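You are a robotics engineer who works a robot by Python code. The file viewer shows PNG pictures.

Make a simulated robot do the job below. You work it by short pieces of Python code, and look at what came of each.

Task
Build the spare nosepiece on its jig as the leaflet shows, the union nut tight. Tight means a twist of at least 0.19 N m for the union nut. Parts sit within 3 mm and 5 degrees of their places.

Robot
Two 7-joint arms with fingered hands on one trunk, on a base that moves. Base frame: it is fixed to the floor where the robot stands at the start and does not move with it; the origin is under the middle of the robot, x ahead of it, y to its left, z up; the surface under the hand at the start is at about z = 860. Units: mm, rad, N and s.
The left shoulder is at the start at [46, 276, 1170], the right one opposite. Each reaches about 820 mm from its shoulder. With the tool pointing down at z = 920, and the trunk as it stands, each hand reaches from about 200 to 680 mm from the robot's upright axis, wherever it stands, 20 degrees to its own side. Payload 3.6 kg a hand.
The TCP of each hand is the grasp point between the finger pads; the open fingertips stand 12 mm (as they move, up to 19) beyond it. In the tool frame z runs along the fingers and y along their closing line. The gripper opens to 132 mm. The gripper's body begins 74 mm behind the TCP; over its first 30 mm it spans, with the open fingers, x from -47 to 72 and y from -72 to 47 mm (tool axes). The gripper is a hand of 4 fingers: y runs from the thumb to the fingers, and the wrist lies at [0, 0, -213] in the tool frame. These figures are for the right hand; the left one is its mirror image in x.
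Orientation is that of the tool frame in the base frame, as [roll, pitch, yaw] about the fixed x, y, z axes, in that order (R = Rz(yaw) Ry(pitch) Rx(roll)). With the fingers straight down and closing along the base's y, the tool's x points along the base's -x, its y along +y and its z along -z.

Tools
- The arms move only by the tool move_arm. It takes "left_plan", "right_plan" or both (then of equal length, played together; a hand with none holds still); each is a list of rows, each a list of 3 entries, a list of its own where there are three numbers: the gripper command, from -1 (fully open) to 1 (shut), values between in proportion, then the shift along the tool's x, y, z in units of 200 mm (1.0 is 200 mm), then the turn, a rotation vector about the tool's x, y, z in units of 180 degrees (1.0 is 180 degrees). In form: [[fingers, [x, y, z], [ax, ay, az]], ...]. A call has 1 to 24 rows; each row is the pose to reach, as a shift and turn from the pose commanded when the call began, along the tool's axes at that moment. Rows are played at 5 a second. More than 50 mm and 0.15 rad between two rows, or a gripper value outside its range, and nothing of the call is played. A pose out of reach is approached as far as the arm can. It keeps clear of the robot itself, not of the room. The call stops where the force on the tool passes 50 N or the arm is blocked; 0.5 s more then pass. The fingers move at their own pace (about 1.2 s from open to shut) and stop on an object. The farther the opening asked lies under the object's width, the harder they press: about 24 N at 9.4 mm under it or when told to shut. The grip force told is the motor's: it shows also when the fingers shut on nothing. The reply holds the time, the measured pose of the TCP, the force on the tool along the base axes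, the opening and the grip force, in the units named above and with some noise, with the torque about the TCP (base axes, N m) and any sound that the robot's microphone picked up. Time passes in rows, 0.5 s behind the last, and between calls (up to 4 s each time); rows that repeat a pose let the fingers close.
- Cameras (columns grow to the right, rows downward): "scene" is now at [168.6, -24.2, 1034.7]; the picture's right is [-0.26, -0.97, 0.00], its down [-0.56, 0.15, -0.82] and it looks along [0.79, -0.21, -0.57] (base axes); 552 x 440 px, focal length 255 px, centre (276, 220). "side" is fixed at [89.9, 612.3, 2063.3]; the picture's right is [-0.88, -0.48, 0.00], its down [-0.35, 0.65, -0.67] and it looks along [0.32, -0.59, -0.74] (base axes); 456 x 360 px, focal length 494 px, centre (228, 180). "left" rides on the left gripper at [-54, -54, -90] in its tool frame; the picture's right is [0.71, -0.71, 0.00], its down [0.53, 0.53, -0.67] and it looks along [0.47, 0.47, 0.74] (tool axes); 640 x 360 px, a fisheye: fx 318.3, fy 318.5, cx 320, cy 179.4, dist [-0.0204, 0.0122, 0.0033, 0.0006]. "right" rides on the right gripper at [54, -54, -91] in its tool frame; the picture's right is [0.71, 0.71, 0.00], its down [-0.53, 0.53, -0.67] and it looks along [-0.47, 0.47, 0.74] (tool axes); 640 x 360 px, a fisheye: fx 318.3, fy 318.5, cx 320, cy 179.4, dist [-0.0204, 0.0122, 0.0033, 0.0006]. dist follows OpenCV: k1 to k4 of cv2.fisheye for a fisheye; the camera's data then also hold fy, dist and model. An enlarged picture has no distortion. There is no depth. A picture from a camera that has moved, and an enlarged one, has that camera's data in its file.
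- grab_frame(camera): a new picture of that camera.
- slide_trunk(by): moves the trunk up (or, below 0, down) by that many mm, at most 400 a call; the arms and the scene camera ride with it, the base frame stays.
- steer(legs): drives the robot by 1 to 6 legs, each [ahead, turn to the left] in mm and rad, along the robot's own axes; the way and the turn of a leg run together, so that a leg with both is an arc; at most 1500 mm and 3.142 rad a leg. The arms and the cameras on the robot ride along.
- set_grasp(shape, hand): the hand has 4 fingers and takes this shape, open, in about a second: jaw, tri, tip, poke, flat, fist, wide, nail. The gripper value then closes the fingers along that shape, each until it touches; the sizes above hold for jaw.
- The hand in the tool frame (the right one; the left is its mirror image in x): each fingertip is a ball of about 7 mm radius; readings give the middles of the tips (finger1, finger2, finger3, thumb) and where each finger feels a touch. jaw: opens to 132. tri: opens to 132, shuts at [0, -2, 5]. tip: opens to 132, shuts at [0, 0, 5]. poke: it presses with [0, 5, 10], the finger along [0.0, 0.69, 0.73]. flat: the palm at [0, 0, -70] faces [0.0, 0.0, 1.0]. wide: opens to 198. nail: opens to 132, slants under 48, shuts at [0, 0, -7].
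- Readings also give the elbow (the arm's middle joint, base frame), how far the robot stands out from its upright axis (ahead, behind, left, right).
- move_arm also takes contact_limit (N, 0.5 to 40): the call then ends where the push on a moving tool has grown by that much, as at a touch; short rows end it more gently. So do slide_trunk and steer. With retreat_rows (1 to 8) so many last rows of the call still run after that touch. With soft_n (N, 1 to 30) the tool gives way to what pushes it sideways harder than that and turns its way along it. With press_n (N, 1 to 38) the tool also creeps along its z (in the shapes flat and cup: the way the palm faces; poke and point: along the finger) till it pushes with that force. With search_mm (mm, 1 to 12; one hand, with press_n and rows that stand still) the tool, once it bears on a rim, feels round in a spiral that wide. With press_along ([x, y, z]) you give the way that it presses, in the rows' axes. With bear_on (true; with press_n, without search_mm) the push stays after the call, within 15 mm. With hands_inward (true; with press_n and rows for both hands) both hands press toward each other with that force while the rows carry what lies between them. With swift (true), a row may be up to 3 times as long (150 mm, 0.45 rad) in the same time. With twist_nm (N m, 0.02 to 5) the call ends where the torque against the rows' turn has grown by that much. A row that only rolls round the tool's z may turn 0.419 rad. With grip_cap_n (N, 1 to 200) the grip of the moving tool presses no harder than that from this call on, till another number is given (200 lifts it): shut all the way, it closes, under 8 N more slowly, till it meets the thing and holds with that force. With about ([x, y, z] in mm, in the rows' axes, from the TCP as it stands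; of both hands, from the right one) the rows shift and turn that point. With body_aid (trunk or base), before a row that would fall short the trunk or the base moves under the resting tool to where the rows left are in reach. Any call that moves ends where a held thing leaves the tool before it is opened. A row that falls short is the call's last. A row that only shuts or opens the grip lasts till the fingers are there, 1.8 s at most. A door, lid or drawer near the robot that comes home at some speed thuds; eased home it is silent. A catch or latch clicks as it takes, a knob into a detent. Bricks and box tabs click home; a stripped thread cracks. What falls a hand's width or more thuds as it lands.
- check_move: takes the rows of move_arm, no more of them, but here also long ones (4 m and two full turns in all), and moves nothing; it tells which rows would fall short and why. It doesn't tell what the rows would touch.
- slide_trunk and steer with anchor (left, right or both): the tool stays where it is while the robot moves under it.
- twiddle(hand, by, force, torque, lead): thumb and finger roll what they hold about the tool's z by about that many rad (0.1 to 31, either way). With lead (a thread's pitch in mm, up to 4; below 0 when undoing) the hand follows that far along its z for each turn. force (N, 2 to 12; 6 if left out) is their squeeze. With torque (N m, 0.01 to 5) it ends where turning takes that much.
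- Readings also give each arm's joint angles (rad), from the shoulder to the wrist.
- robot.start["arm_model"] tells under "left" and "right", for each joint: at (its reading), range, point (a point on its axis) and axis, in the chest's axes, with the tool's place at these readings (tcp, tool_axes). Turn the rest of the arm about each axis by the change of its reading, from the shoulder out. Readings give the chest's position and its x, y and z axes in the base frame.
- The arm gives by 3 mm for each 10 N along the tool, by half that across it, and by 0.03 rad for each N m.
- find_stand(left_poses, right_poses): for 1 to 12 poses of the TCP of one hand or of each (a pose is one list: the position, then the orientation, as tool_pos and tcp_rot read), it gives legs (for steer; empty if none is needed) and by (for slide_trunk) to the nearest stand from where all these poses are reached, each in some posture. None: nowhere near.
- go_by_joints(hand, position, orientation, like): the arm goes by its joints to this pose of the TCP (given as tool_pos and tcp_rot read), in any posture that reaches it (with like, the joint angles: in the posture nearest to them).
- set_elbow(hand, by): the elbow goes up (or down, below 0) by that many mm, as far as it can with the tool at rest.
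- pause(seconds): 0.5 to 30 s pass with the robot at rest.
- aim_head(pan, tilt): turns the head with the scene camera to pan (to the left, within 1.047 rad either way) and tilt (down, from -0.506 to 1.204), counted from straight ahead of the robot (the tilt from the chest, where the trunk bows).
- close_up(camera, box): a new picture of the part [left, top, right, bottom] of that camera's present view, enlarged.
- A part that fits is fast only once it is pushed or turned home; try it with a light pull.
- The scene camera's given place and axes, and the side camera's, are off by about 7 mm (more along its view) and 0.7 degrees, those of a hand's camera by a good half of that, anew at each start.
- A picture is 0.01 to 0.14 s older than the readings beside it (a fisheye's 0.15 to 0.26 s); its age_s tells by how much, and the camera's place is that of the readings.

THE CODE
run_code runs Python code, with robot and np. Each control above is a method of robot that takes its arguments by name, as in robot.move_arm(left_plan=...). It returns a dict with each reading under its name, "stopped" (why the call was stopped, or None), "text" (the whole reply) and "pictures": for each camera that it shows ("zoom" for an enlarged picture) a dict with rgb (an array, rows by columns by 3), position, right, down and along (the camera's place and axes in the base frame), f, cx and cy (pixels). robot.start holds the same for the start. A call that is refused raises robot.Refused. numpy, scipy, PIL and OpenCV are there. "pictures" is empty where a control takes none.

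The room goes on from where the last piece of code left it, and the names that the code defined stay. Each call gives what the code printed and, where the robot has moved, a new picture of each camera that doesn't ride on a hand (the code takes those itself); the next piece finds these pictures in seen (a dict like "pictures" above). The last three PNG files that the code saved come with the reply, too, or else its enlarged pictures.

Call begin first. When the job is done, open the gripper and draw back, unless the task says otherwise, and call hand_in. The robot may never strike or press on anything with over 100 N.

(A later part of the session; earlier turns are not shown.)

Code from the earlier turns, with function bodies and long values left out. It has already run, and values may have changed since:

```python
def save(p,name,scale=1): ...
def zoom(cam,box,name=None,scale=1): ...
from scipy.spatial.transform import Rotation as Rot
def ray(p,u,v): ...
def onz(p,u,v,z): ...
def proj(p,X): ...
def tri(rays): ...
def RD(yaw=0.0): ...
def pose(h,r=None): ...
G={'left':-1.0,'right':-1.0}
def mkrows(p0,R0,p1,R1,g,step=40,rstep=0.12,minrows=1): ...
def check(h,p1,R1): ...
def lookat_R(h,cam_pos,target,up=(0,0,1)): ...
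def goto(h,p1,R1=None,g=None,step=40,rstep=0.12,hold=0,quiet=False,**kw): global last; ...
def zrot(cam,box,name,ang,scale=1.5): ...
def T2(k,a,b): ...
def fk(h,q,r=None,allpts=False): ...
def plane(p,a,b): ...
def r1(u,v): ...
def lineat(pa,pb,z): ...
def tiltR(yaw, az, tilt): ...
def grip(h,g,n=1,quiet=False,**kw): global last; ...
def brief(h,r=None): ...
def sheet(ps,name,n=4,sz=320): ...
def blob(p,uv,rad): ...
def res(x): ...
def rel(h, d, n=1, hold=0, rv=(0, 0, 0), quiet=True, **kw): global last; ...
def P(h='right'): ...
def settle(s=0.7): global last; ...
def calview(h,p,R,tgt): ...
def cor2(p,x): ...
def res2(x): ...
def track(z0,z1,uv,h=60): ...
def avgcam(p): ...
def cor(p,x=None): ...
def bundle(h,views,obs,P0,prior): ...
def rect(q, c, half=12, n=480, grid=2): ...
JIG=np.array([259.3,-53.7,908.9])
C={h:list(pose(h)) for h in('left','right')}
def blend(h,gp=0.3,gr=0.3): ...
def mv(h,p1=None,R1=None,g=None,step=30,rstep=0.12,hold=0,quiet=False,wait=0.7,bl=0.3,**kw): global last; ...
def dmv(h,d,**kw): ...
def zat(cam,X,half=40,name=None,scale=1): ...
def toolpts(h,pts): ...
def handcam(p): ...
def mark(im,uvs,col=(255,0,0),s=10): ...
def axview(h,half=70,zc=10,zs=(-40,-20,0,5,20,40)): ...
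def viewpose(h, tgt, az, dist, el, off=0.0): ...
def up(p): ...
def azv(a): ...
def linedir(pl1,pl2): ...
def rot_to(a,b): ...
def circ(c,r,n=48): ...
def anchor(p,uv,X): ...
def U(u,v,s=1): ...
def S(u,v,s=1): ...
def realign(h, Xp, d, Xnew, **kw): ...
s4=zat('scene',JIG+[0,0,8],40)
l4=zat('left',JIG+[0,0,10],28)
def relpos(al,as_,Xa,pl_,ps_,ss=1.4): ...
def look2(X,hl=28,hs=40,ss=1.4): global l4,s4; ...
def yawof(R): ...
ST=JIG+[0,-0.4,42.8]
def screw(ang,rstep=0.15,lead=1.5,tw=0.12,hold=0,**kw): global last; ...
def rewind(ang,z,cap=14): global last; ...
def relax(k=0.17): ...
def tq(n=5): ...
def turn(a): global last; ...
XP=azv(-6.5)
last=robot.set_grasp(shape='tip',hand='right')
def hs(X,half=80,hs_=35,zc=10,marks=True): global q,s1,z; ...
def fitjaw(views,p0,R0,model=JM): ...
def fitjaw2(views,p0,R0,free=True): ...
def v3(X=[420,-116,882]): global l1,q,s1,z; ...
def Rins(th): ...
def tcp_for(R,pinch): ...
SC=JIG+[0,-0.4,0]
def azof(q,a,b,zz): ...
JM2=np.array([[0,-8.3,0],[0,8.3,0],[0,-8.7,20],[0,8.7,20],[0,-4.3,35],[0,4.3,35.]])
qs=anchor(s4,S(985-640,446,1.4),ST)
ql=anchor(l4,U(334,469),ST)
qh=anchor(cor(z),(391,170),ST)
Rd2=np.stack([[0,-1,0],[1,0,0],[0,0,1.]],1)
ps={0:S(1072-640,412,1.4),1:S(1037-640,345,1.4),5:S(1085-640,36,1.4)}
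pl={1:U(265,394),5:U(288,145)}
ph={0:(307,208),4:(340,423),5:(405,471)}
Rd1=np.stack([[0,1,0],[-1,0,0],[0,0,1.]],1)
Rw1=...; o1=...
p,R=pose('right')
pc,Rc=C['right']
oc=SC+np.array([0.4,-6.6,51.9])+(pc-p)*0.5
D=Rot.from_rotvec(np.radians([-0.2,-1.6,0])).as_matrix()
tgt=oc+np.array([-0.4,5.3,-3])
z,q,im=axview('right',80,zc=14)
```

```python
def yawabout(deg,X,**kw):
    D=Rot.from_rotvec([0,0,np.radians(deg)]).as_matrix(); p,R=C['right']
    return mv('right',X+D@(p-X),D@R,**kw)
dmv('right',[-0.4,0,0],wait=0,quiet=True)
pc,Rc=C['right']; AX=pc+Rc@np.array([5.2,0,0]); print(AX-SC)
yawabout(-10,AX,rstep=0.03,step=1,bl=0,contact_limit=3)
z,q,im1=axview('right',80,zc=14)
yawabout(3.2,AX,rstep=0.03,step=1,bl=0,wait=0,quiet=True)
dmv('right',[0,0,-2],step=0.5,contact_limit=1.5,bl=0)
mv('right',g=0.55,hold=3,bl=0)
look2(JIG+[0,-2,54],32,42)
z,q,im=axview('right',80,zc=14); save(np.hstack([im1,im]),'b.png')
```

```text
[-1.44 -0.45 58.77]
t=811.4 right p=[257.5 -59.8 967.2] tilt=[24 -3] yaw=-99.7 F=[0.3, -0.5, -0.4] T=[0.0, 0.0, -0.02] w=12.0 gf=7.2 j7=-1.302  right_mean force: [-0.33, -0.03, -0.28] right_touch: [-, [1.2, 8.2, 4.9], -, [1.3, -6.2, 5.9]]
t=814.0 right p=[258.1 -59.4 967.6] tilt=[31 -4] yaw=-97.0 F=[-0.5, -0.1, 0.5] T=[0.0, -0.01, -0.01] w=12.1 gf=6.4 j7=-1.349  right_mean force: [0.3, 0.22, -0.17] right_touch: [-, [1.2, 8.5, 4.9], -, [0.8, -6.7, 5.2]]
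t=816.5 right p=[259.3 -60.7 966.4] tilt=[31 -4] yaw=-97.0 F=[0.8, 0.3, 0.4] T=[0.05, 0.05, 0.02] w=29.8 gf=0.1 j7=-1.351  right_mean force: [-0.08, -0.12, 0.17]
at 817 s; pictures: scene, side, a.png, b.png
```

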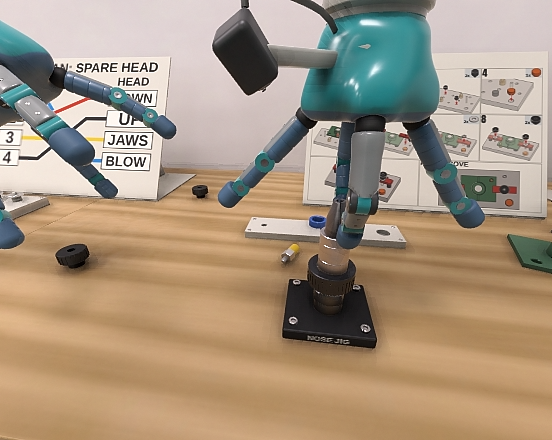

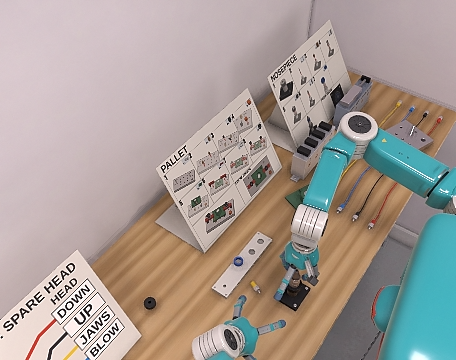

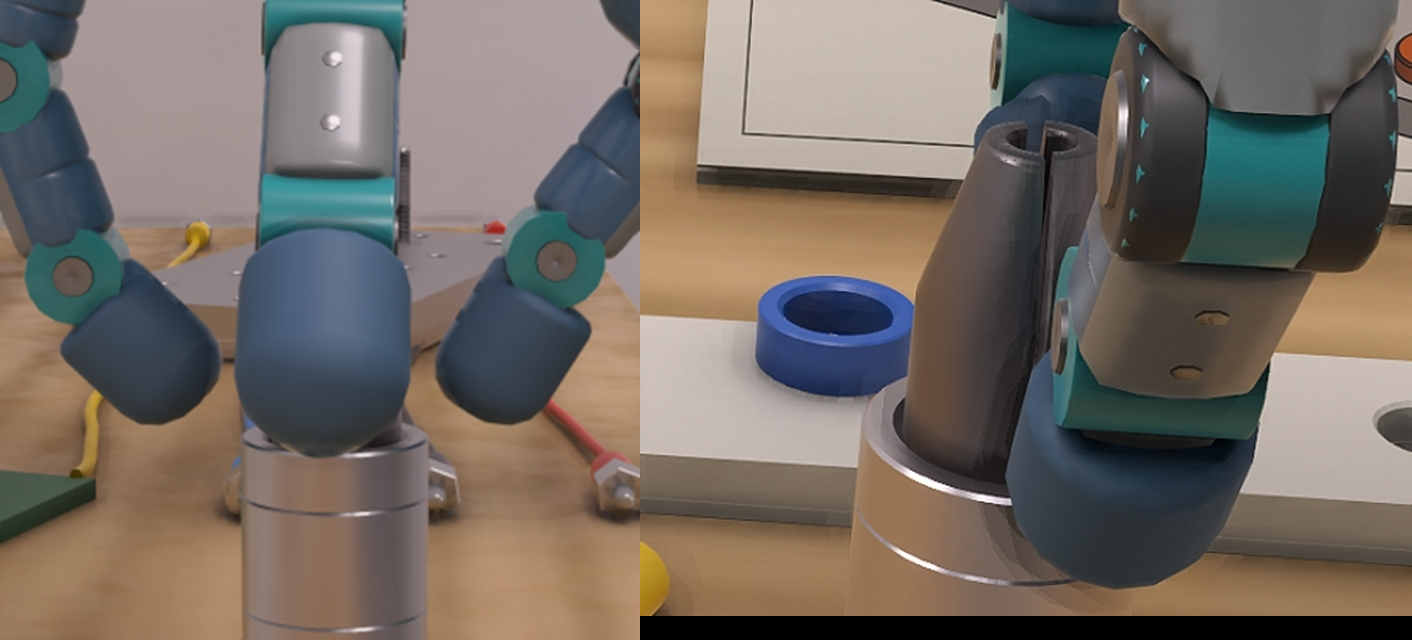

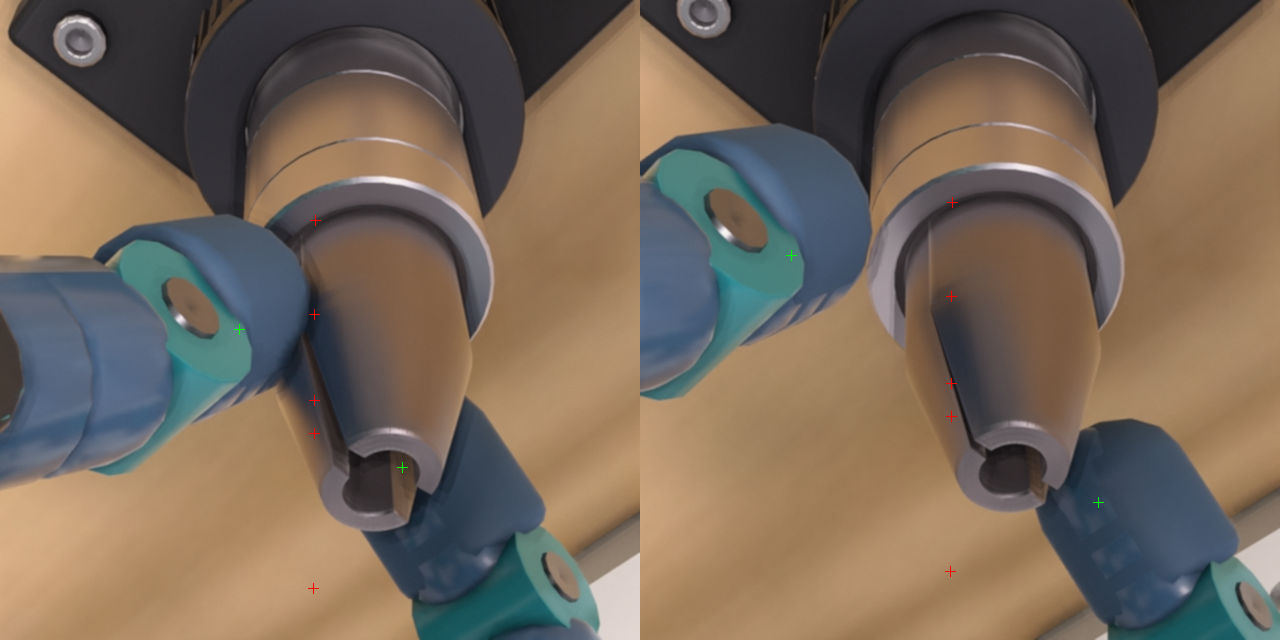

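```python
mv('right',g=0.2,hold=2,wait=0,quiet=True)
dmv('right',[0,0,50],step=10,wait=0,quiet=True)
R=RD(np.radians(-51.5)); X=JIG+[0,0,65]
mv('right',X-R@np.array([26,-26,45.]),R,g=-0.6,step=15)
za=cor(zat('right',X,36)); zb=cor(zat('right',JIG+[0,0,0],100))
save(np.hstack([za['rgb'],zb['rgb']]),'b.png')
look2(JIG+[0,-2,54],32,42)
```

```text
t=821.7 right p=[ 298.3  -57.3 1018.7] tilt=[1 1] yaw=-51.5 F=[0.1, -0.6, 0.6] T=[0.0, -0.01, 0.01] w=102.7 gf=0.1 j7=-2.306  right_mean force: [0.09, -0.01, -0.18]
at 822 s; pictures: scene, side, b.png, a.png
```

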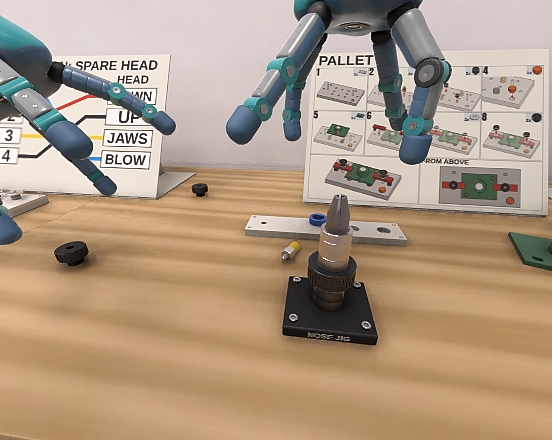

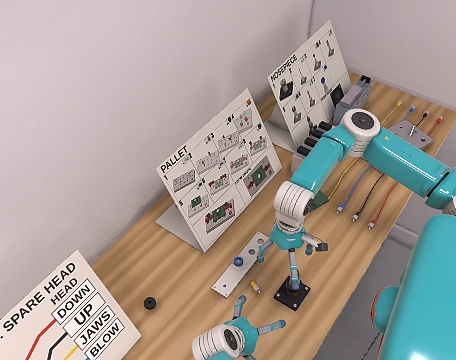

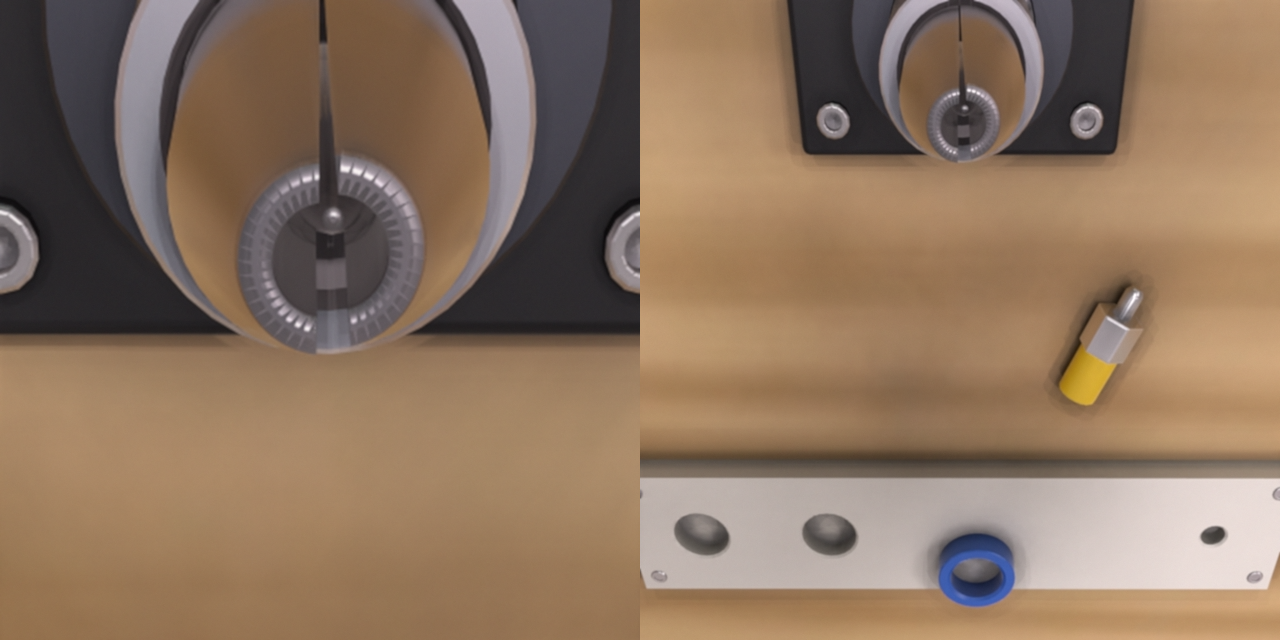

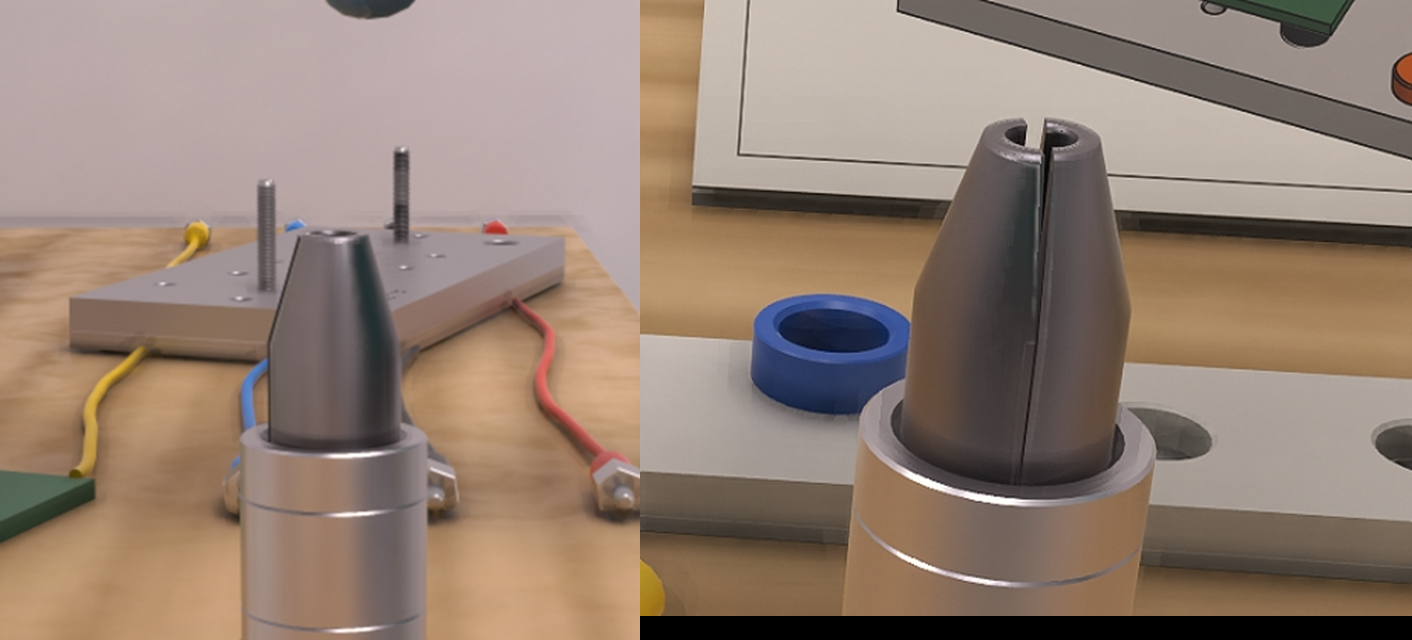

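```python
zt=JIG[2]+70
print('jaw2',azof(za,(319,165),(316,352),zt),'jaw1',azof(za,(340,155),(350,342),zt),'plate',azof(zb,(810-640,154),(1112-640,153),873))
print('ring',onz(zb,977-640,574,880.5), 'top centre',onz(za,331,253,zt)-SC)
R173=RD(np.radians(173.5))
mv('right',SC+[0,0,115],RD(np.radians(240)),g=0.5,step=15,wait=0,quiet=True)
mv('right',SC+[0,0,105],R173,step=15)
mv('right',SC+[0,0,59],R173,step=6,contact_limit=2)
look2(JIG+[0,0,54],32,42)
z,q,im=axview('right',80,zc=5); save(im,'b.png'); print(last['right_fingertips'])
```

```text
jaw2 (np.float64(-7.4), np.float64(8.9), array([-0.3,  0.4, 70. ])) jaw1 (np.float64(-2.6), np.float64(8.8), array([-0.6,  1.9, 70. ])) plate (np.float64(83.5), np.float64(75.4), array([ 33.1,  -2.9, -35.9]))
ring [426.26 -66.11 880.5 ] top centre [-0.59  1.13 70.  ]
t=827.1 right p=[ 258.8  -54.2 1013.9] tilt=[ 2 -3] yaw=173.5 F=[-0.4, 0.6, 0.0] T=[0.01, 0.01, 0.02] w=32.1 gf=0.1 j7=0.145  right_mean force: [0.25, -0.11, -0.32]
t=830.0 right p=[259.6 -53.8 968. ] tilt=[ 2 -6] yaw=173.5 F=[-1.1, 0.2, 0.1] T=[0.01, 0.02, 0.01] w=32.1 gf=0.1 j7=0.173  right_mean force: [0.23, -0.07, -0.21]
[[92.9, -0.3, -6.2], [0.7, 23.5, 5.4], [-93.6, -0.3, -7.6], [0.1, -23.1, 5.6]]
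at 830 s; pictures: scene, side, a.png, b.png
```

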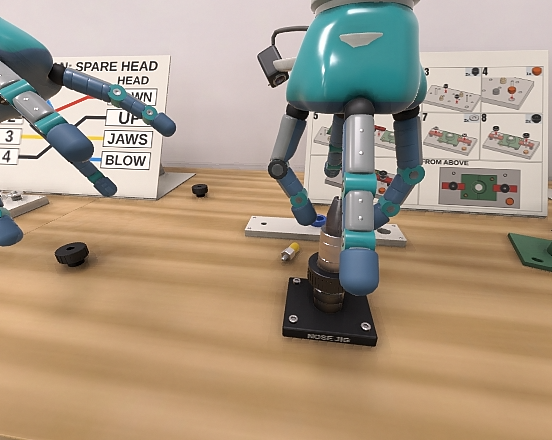

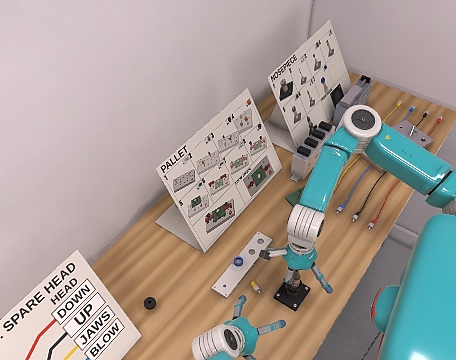

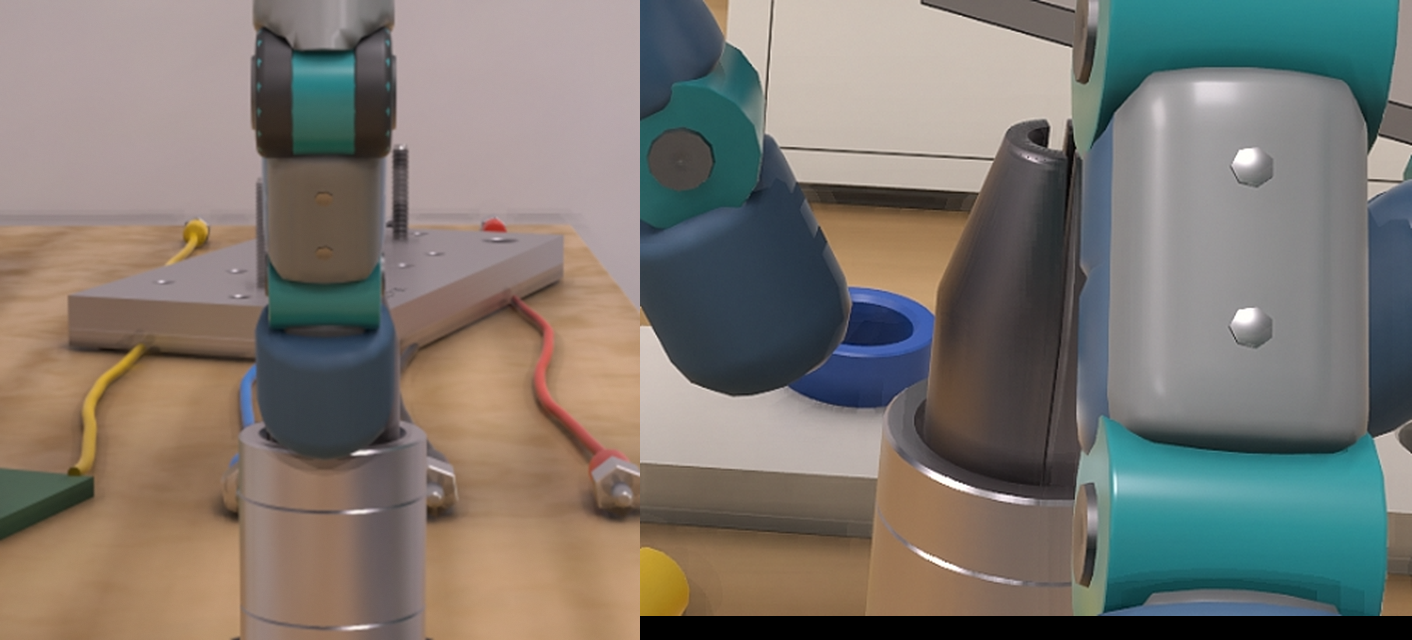

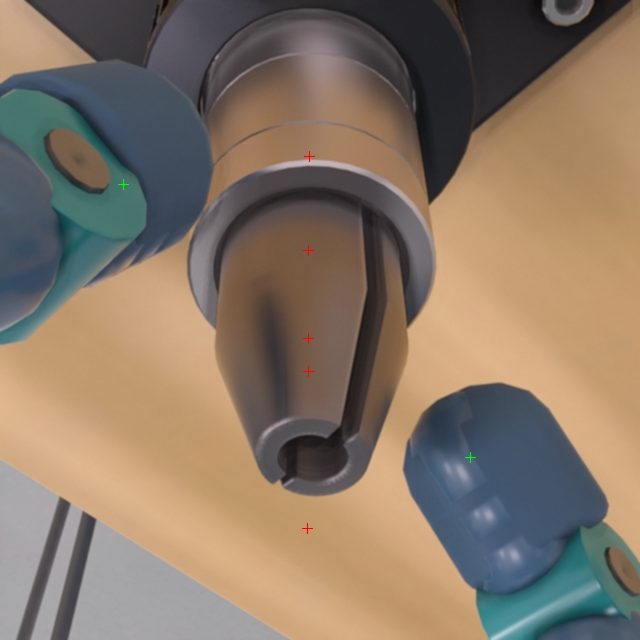

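```python
dmv('right',-0.6*XP,wait=0.5,bl=0,quiet=True)
mv('right',g=1,grip_cap_n=5,hold=4,wait=0.5,bl=0)
z,q,im1=axview('right',80,zc=5)
yawabout(-1.5,C['right'][0],rstep=0.02,wait=0.5,bl=0)
mv('right',g=0.4,hold=3,bl=0)
z,q,im2=axview('right',80,zc=5)
dmv('right',[0,0,50],step=10,wait=0,quiet=True)
R=RD(np.radians(128.5)); X=JIG+[0,0,65]
mv('right',X-R@np.array([18,-18,45.]),R,g=-0.6,step=15)
za=cor(zat('right',X,36))
save(np.hstack([im1,im2,za['rgb']]),'b.png')
look2(JIG+[0,-2,54],32,42)
```

```text
t=837.9 right p=[257.5 -54.8 968.3] tilt=[ 2 -6] yaw=173.5 F=[0.2, -0.9, -0.4] T=[-0.02, 0.0, -0.02] w=8.8 gf=4.9 j7=0.176  right_mean force: [-0.04, 0.04, 0.3] right_touch: [-, [-0.4, 8.6, 5.6], -, [0.4, -8.5, 5.8]]
t=840.6 right p=[257.4 -54.5 968.4] tilt=[0 2] yaw=172.2 F=[0.3, 0.4, -0.2] T=[-0.02, 0.0, 0.0] w=8.7 gf=5.0 j7=0.197  right_mean force: [-0.13, 0.16, -0.38] right_touch: [-, [-0.2, 7.4, 5.4], -, [0.3, -7.9, 6.2]]
t=843.6 right p=[257.3 -54.5 968.5] tilt=[0 2] yaw=172.2 F=[0.0, -0.4, 0.4] T=[-0.02, -0.01, -0.01] w=39.5 gf=0.0 j7=0.197  right_mean force: [0.05, -0.1, 0.11]
t=847.5 right p=[ 233.4  -50.5 1016.9] tilt=[-2  1] yaw=128.4 F=[-0.3, 1.1, -0.1] T=[-0.01, -0.01, -0.01] w=101.7 gf=0.1 j7=0.99  right_mean force: [0.03, 0.16, 0.05]
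at 848 s; pictures: scene, side, b.png, a.png
```

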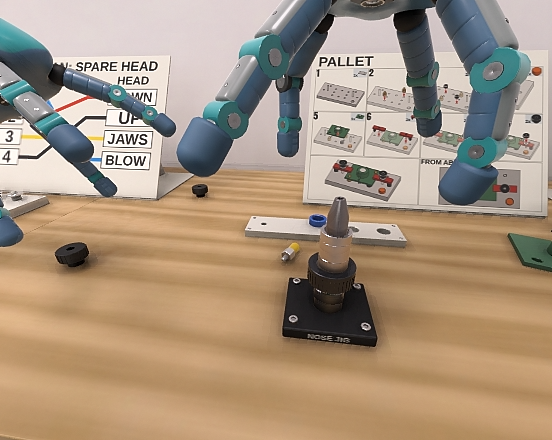

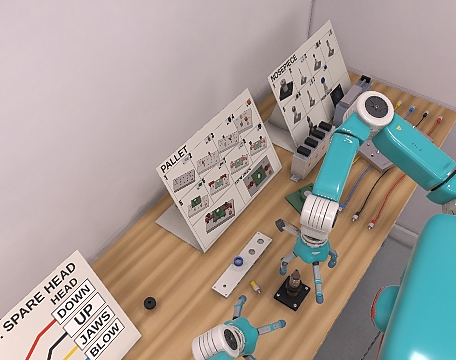

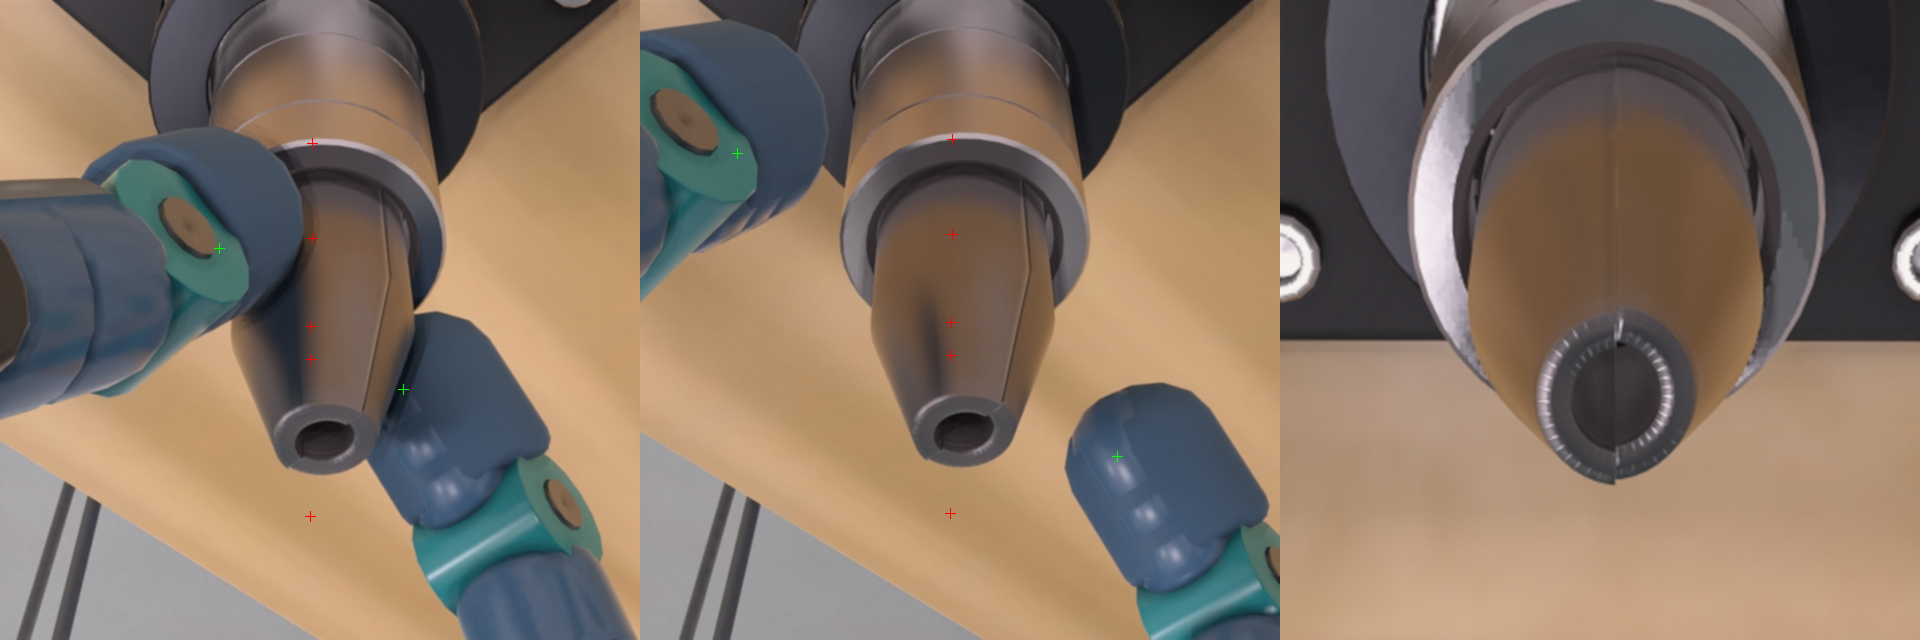

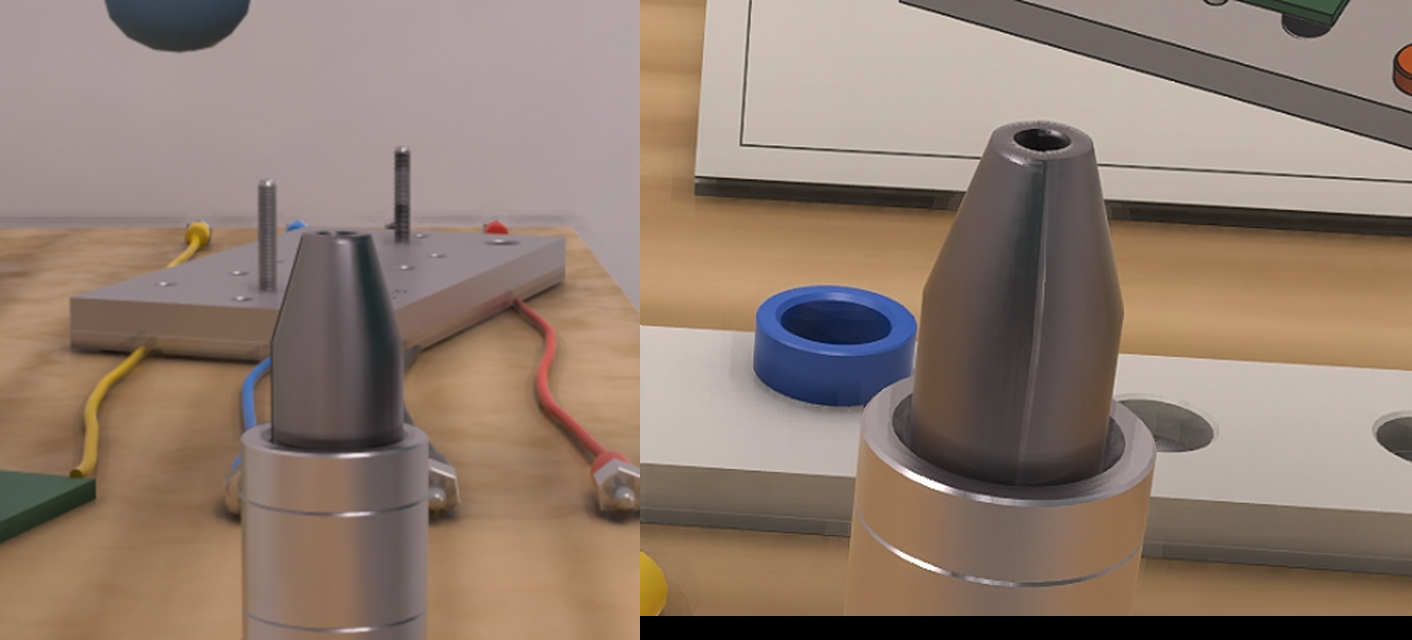

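```python
print('split',azof(za,(1619-1280,318),(1614-1280,484),JIG[2]+70),'plate',azof(za,(5,340),(635,341),873))
mv('right',[300,-60,1040],RD(np.radians(90)),step=20,wait=0,quiet=True)
last=robot.set_grasp(shape='jaw',hand='right'); G['right']=-1
Rr=RD(np.radians(38.5))
mv('right',[428,-66.5,1000],Rr,g=0.3,step=30,wait=0,quiet=True)
mv('right',[428,-66.5,908],Rr,step=15)
print(last['right_fingertips'])
hs([428,-66.5,878],80,30,zc=25)
```

```text
split (np.float64(172.0), np.float64(8.7), array([-1.7, -0.4, 70. ])) plate (np.float64(-96.6), np.float64(60.8), array([-34. ,   5. , -35.9]))
t=854.8 right p=[428.  -66.5 909.3] tilt=[-1  5] yaw=38.5 F=[-0.5, -0.1, -0.2] T=[0.01, 0.03, 0.01] w=46.7 gf=0.1 j7=1.899  right_mean force: [-0.07, 0.25, -0.27]
[[29.7, -0.5, 5.6], [0.4, 29.1, 5.3], [-29.5, -0.3, 4.7], [-0.9, -29.6, 5.0]]
at 855 s; pictures: scene, side, a.png
```

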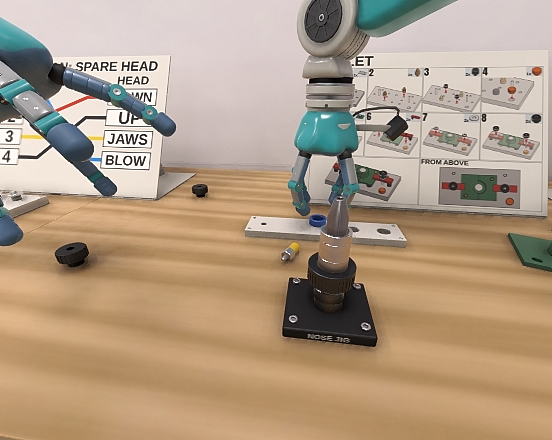

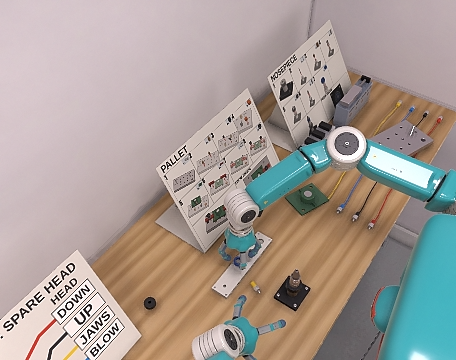

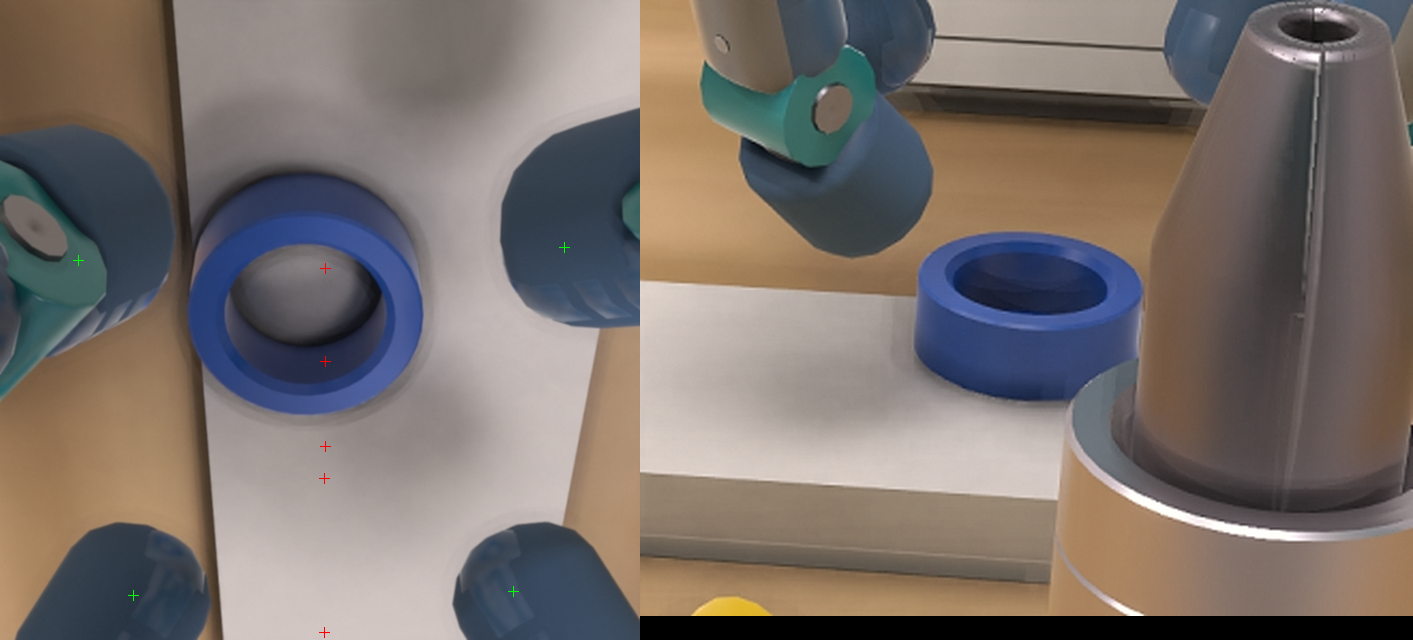

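```python
p,R=pose('right'); pc,Rc=C['right']
zz=pc[2]-880.5
P=np.array([onz(q,*uv,zz) for uv in [(189,315),(423,315),(306,414),(306,213)]]); print(P)
c=P.mean(0); d=Rc@np.array([c[0]-0.57,c[1]-0.57,0]); print(c,d)
mv('right',[pc[0]+d[0],pc[1]+d[1],888],g=0.4,step=6)
hs([428,-66.5,878],90,30,zc=8)
dmv('right',[0,0,-6],step=0.7,contact_limit=1.5,bl=0)
z2,q2,im2=axview('right',90,zc=8); save(im2,'b.png')
```

```text
[[-10.37 -11.48  28.09]
 [  8.37   7.14  28.09]
 [-10.8    7.5   28.09]
 [  7.86 -10.87  28.09]]
[-1.24 -1.93 28.09] [ 2.97 -0.83 -0.  ]
t=856.7 right p=[430.7 -66.7 888.7] tilt=[-1  5] yaw=38.5 F=[-0.7, 0.7, -1.2] T=[0.04, 0.0, -0.01] w=39.3 gf=0.0 j7=1.885  right_mean force: [-0.05, -0.04, 0.46]
t=858.8 right p=[430.4 -66.4 884.4] tilt=[-1  5] yaw=38.5 F=[0.4, 0.4, 0.4] T=[0.02, 0.01, -0.01] w=39.7 gf=0.0 j7=1.883 stopped in row 8 (right hand): the force on the tool changed by as much as was asked; the commanded pose now l right_touch: [-, [0.9, 26.7, 12.7], -, -]
t=859.5 right p=[430.4 -66.4 884.9] tilt=[-1  5] yaw=38.5 F=[-0.8, -1.1, 0.3] T=[-0.01, 0.0, 0.03] w=40.0 gf=0.1 j7=1.885  right_mean force: [-0.03, 0.14, 0.08]
at 859 s; pictures: scene, side, a.png, b.png
```

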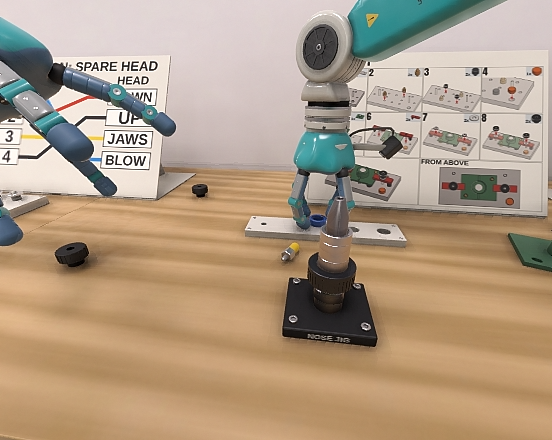

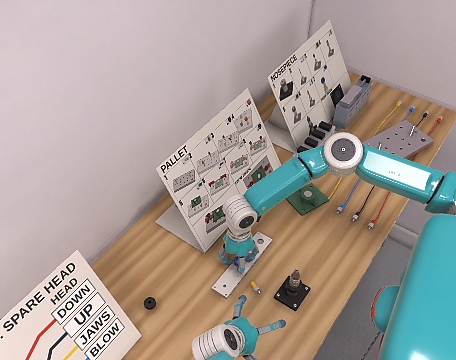

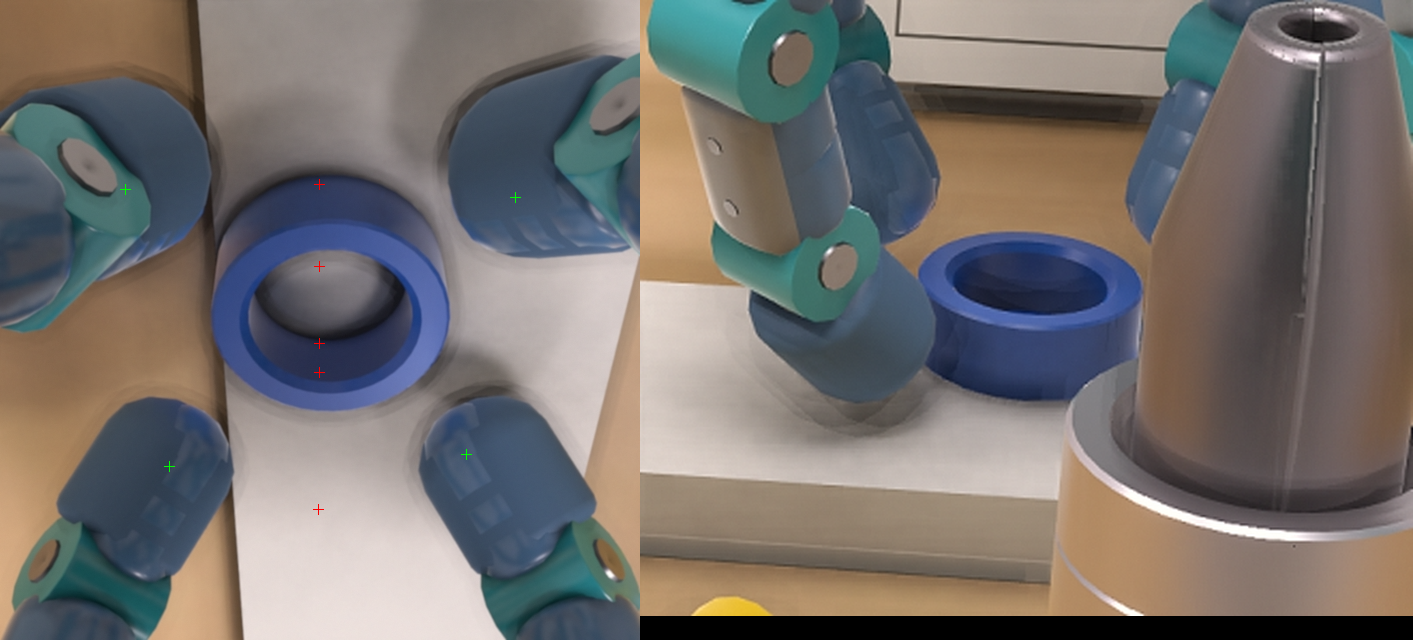

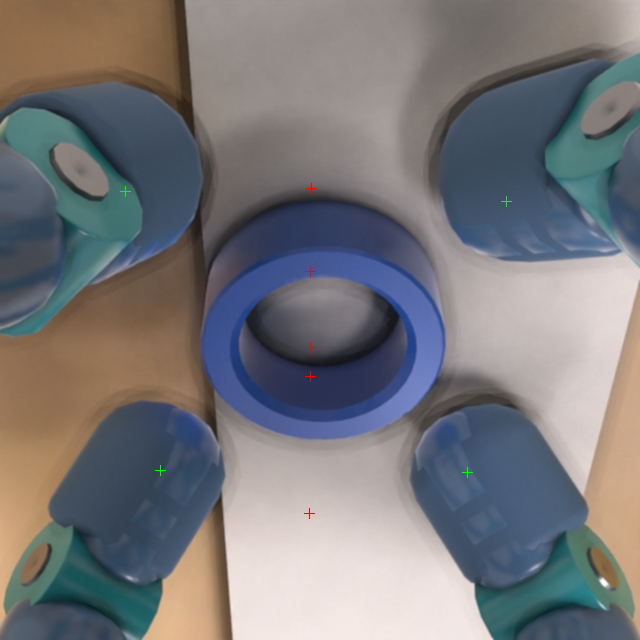

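```python
for zz in (3,4,5):
    P=np.array([onz(q2,*uv,zz) for uv in [(202,343),(445,343),(324,438),(324,246)]]); print(zz,P[:,:2].round(1).tolist(),P.mean(0).round(2))
for zz in (12.6,13.2): print(zz,onz(q2,324,200,zz),onz(q2,324,366,zz))
```

```text
3 [[-6.8, -9.7], [11.7, 8.6], [-7.2, 9.5], [11.0, -9.2]] [ 2.19 -0.2   3.  ]
4 [[-7.4, -9.3], [11.3, 9.3], [-7.8, 10.1], [10.6, -8.7]] [1.66 0.36 4.  ]
5 [[-8.1, -8.8], [10.9, 10.0], [-8.5, 10.8], [10.1, -8.3]] [1.12 0.92 5.  ]
12.6 [10.81 -8.88 12.6 ] [-5.03  7.34 12.6 ]
13.2 [10.57 -8.63 13.2 ] [-5.36  7.69 13.2 ]
at 859 s; pictures: none, as the robot has not moved
```

```python
Rt=C['right'][1]
dmv('right',Rt@np.array([0.9,-0.1,0])+[0,0,-0.6],wait=0.5,bl=0)
mv('right',g=1,grip_cap_n=7,hold=4,wait=0.5,bl=0)
print(last['right_fingertips'])
dmv('right',[0,0,4],step=1,wait=0.7,bl=0)
print(last['right_fingertips'])
hs([428,-66.5,878],90,30,zc=8)
```

```text
t=860.5 right p=[430.6 -68.  883.5] tilt=[0 7] yaw=38.5 F=[-0.4, 0.2, 2.1] T=[0.0, 0.03, -0.01] w=39.5 gf=0.0 j7=1.885  right_mean force: [-0.05, -0.14, 1.6] right_touch: [-, [0.3, 26.2, 12.9], -, -]
t=862.6 right p=[430.7 -68.2 883.3] tilt=[0 3] yaw=38.5 F=[0.2, -0.6, 2.2] T=[-0.03, -0.02, 0.02] w=22.8 gf=7.2 j7=1.885  right_mean force: [0.23, -0.47, 1.75] right_touch: [[12.9, -0.4, 5.3], [-0.6, 13.3, 5.6], [-13.2, 0.1, 5.1], [0.4, -13.1, 6.8]]
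[[18.3, 0.3, 5.5], [-0.1, 17.6, 5.4], [-17.7, 1.1, 4.7], [-0.1, -17.8, 4.7]]
t=864.6 right p=[430.9 -67.7 888.8] tilt=[-1  5] yaw=38.5 F=[0.0, 0.1, 0.3] T=[0.0, 0.01, 0.0] w=23.2 gf=7.3 j7=1.887  right_mean force: [0.03, 0.19, 0.0] right_touch: [[12.9, 0.2, 4.8], [0.6, 12.6, 4.9], [-12.9, -0.6, 5.6], [0.1, -12.8, 4.7]]
[[18.3, 0.3, 5.5], [-0.1, 17.6, 5.4], [-17.7, 1.1, 4.7], [-0.5, -16.0, 4.9]]
at 865 s; pictures: scene, side, a.png
```

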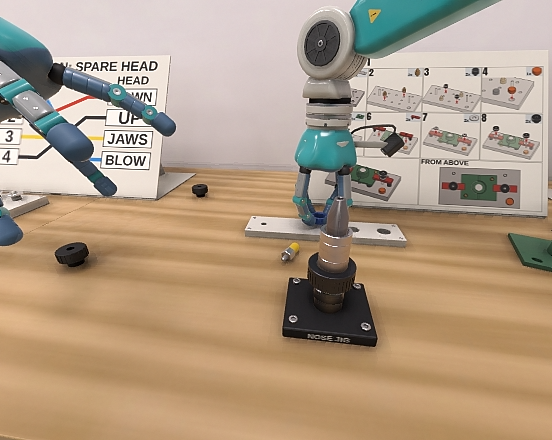

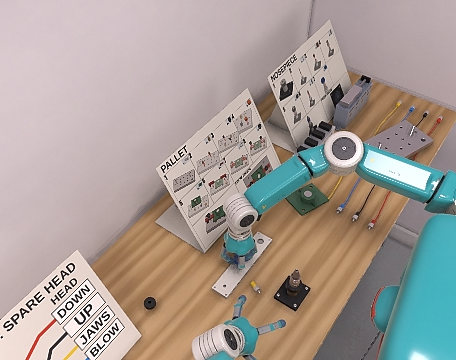

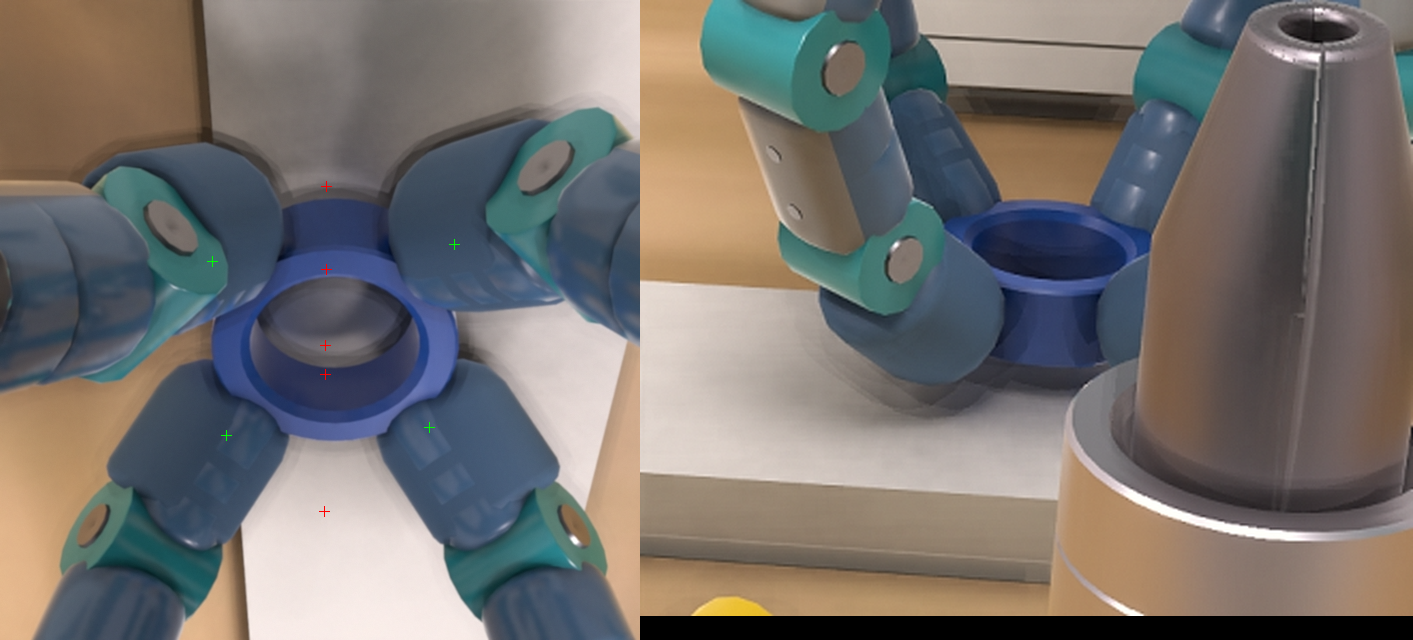

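```python
dmv('right',[0,0,135],step=20,wait=0,quiet=True)
Rr=RD(np.radians(38.5))
mv('right',SC+[-0.3,0,115],Rr,step=25,wait=0,quiet=True)
mv('right',SC+[-0.3,0,90],Rr,step=8)
z,q,im1=axview('right',80,zc=12)
mv('right',SC+[-0.3,0,74],Rr,step=4,contact_limit=2)
look2(JIG+[0,0,60],36,48)
z,q,im=axview('right',80,zc=8); save(np.hstack([im1,im]),'b.png')
```

```text
t=870.4 right p=[259.5 -55.4 997.2] tilt=[ 2 -4] yaw=38.5 F=[0.0, 0.1, 0.1] T=[0.03, -0.02, -0.01] w=23.2 gf=7.2 j7=2.435  right_mean force: [-0.02, -0.01, -0.07] right_touch: [[12.9, -0.1, 4.7], [-0.3, 13.6, 5.9], [-12.2, -0.2, 5.3], [0.1, -13.5, 5.2]]
t=872.4 right p=[259.7 -55.  983.2] tilt=[ 5 -5] yaw=38.5 F=[0.5, -0.1, 0.7] T=[0.03, -0.03, 0.01] w=24.2 gf=6.9 j7=2.452  right_mean force: [0.2, 0.38, 0.04] right_touch: [[12.9, 0.1, 5.1], [0.3, 12.9, 5.7], [-13.5, -0.8, 4.5], [0.2, -13.4, 4.6]]
at 872 s; pictures: scene, side, a.png, b.png
```

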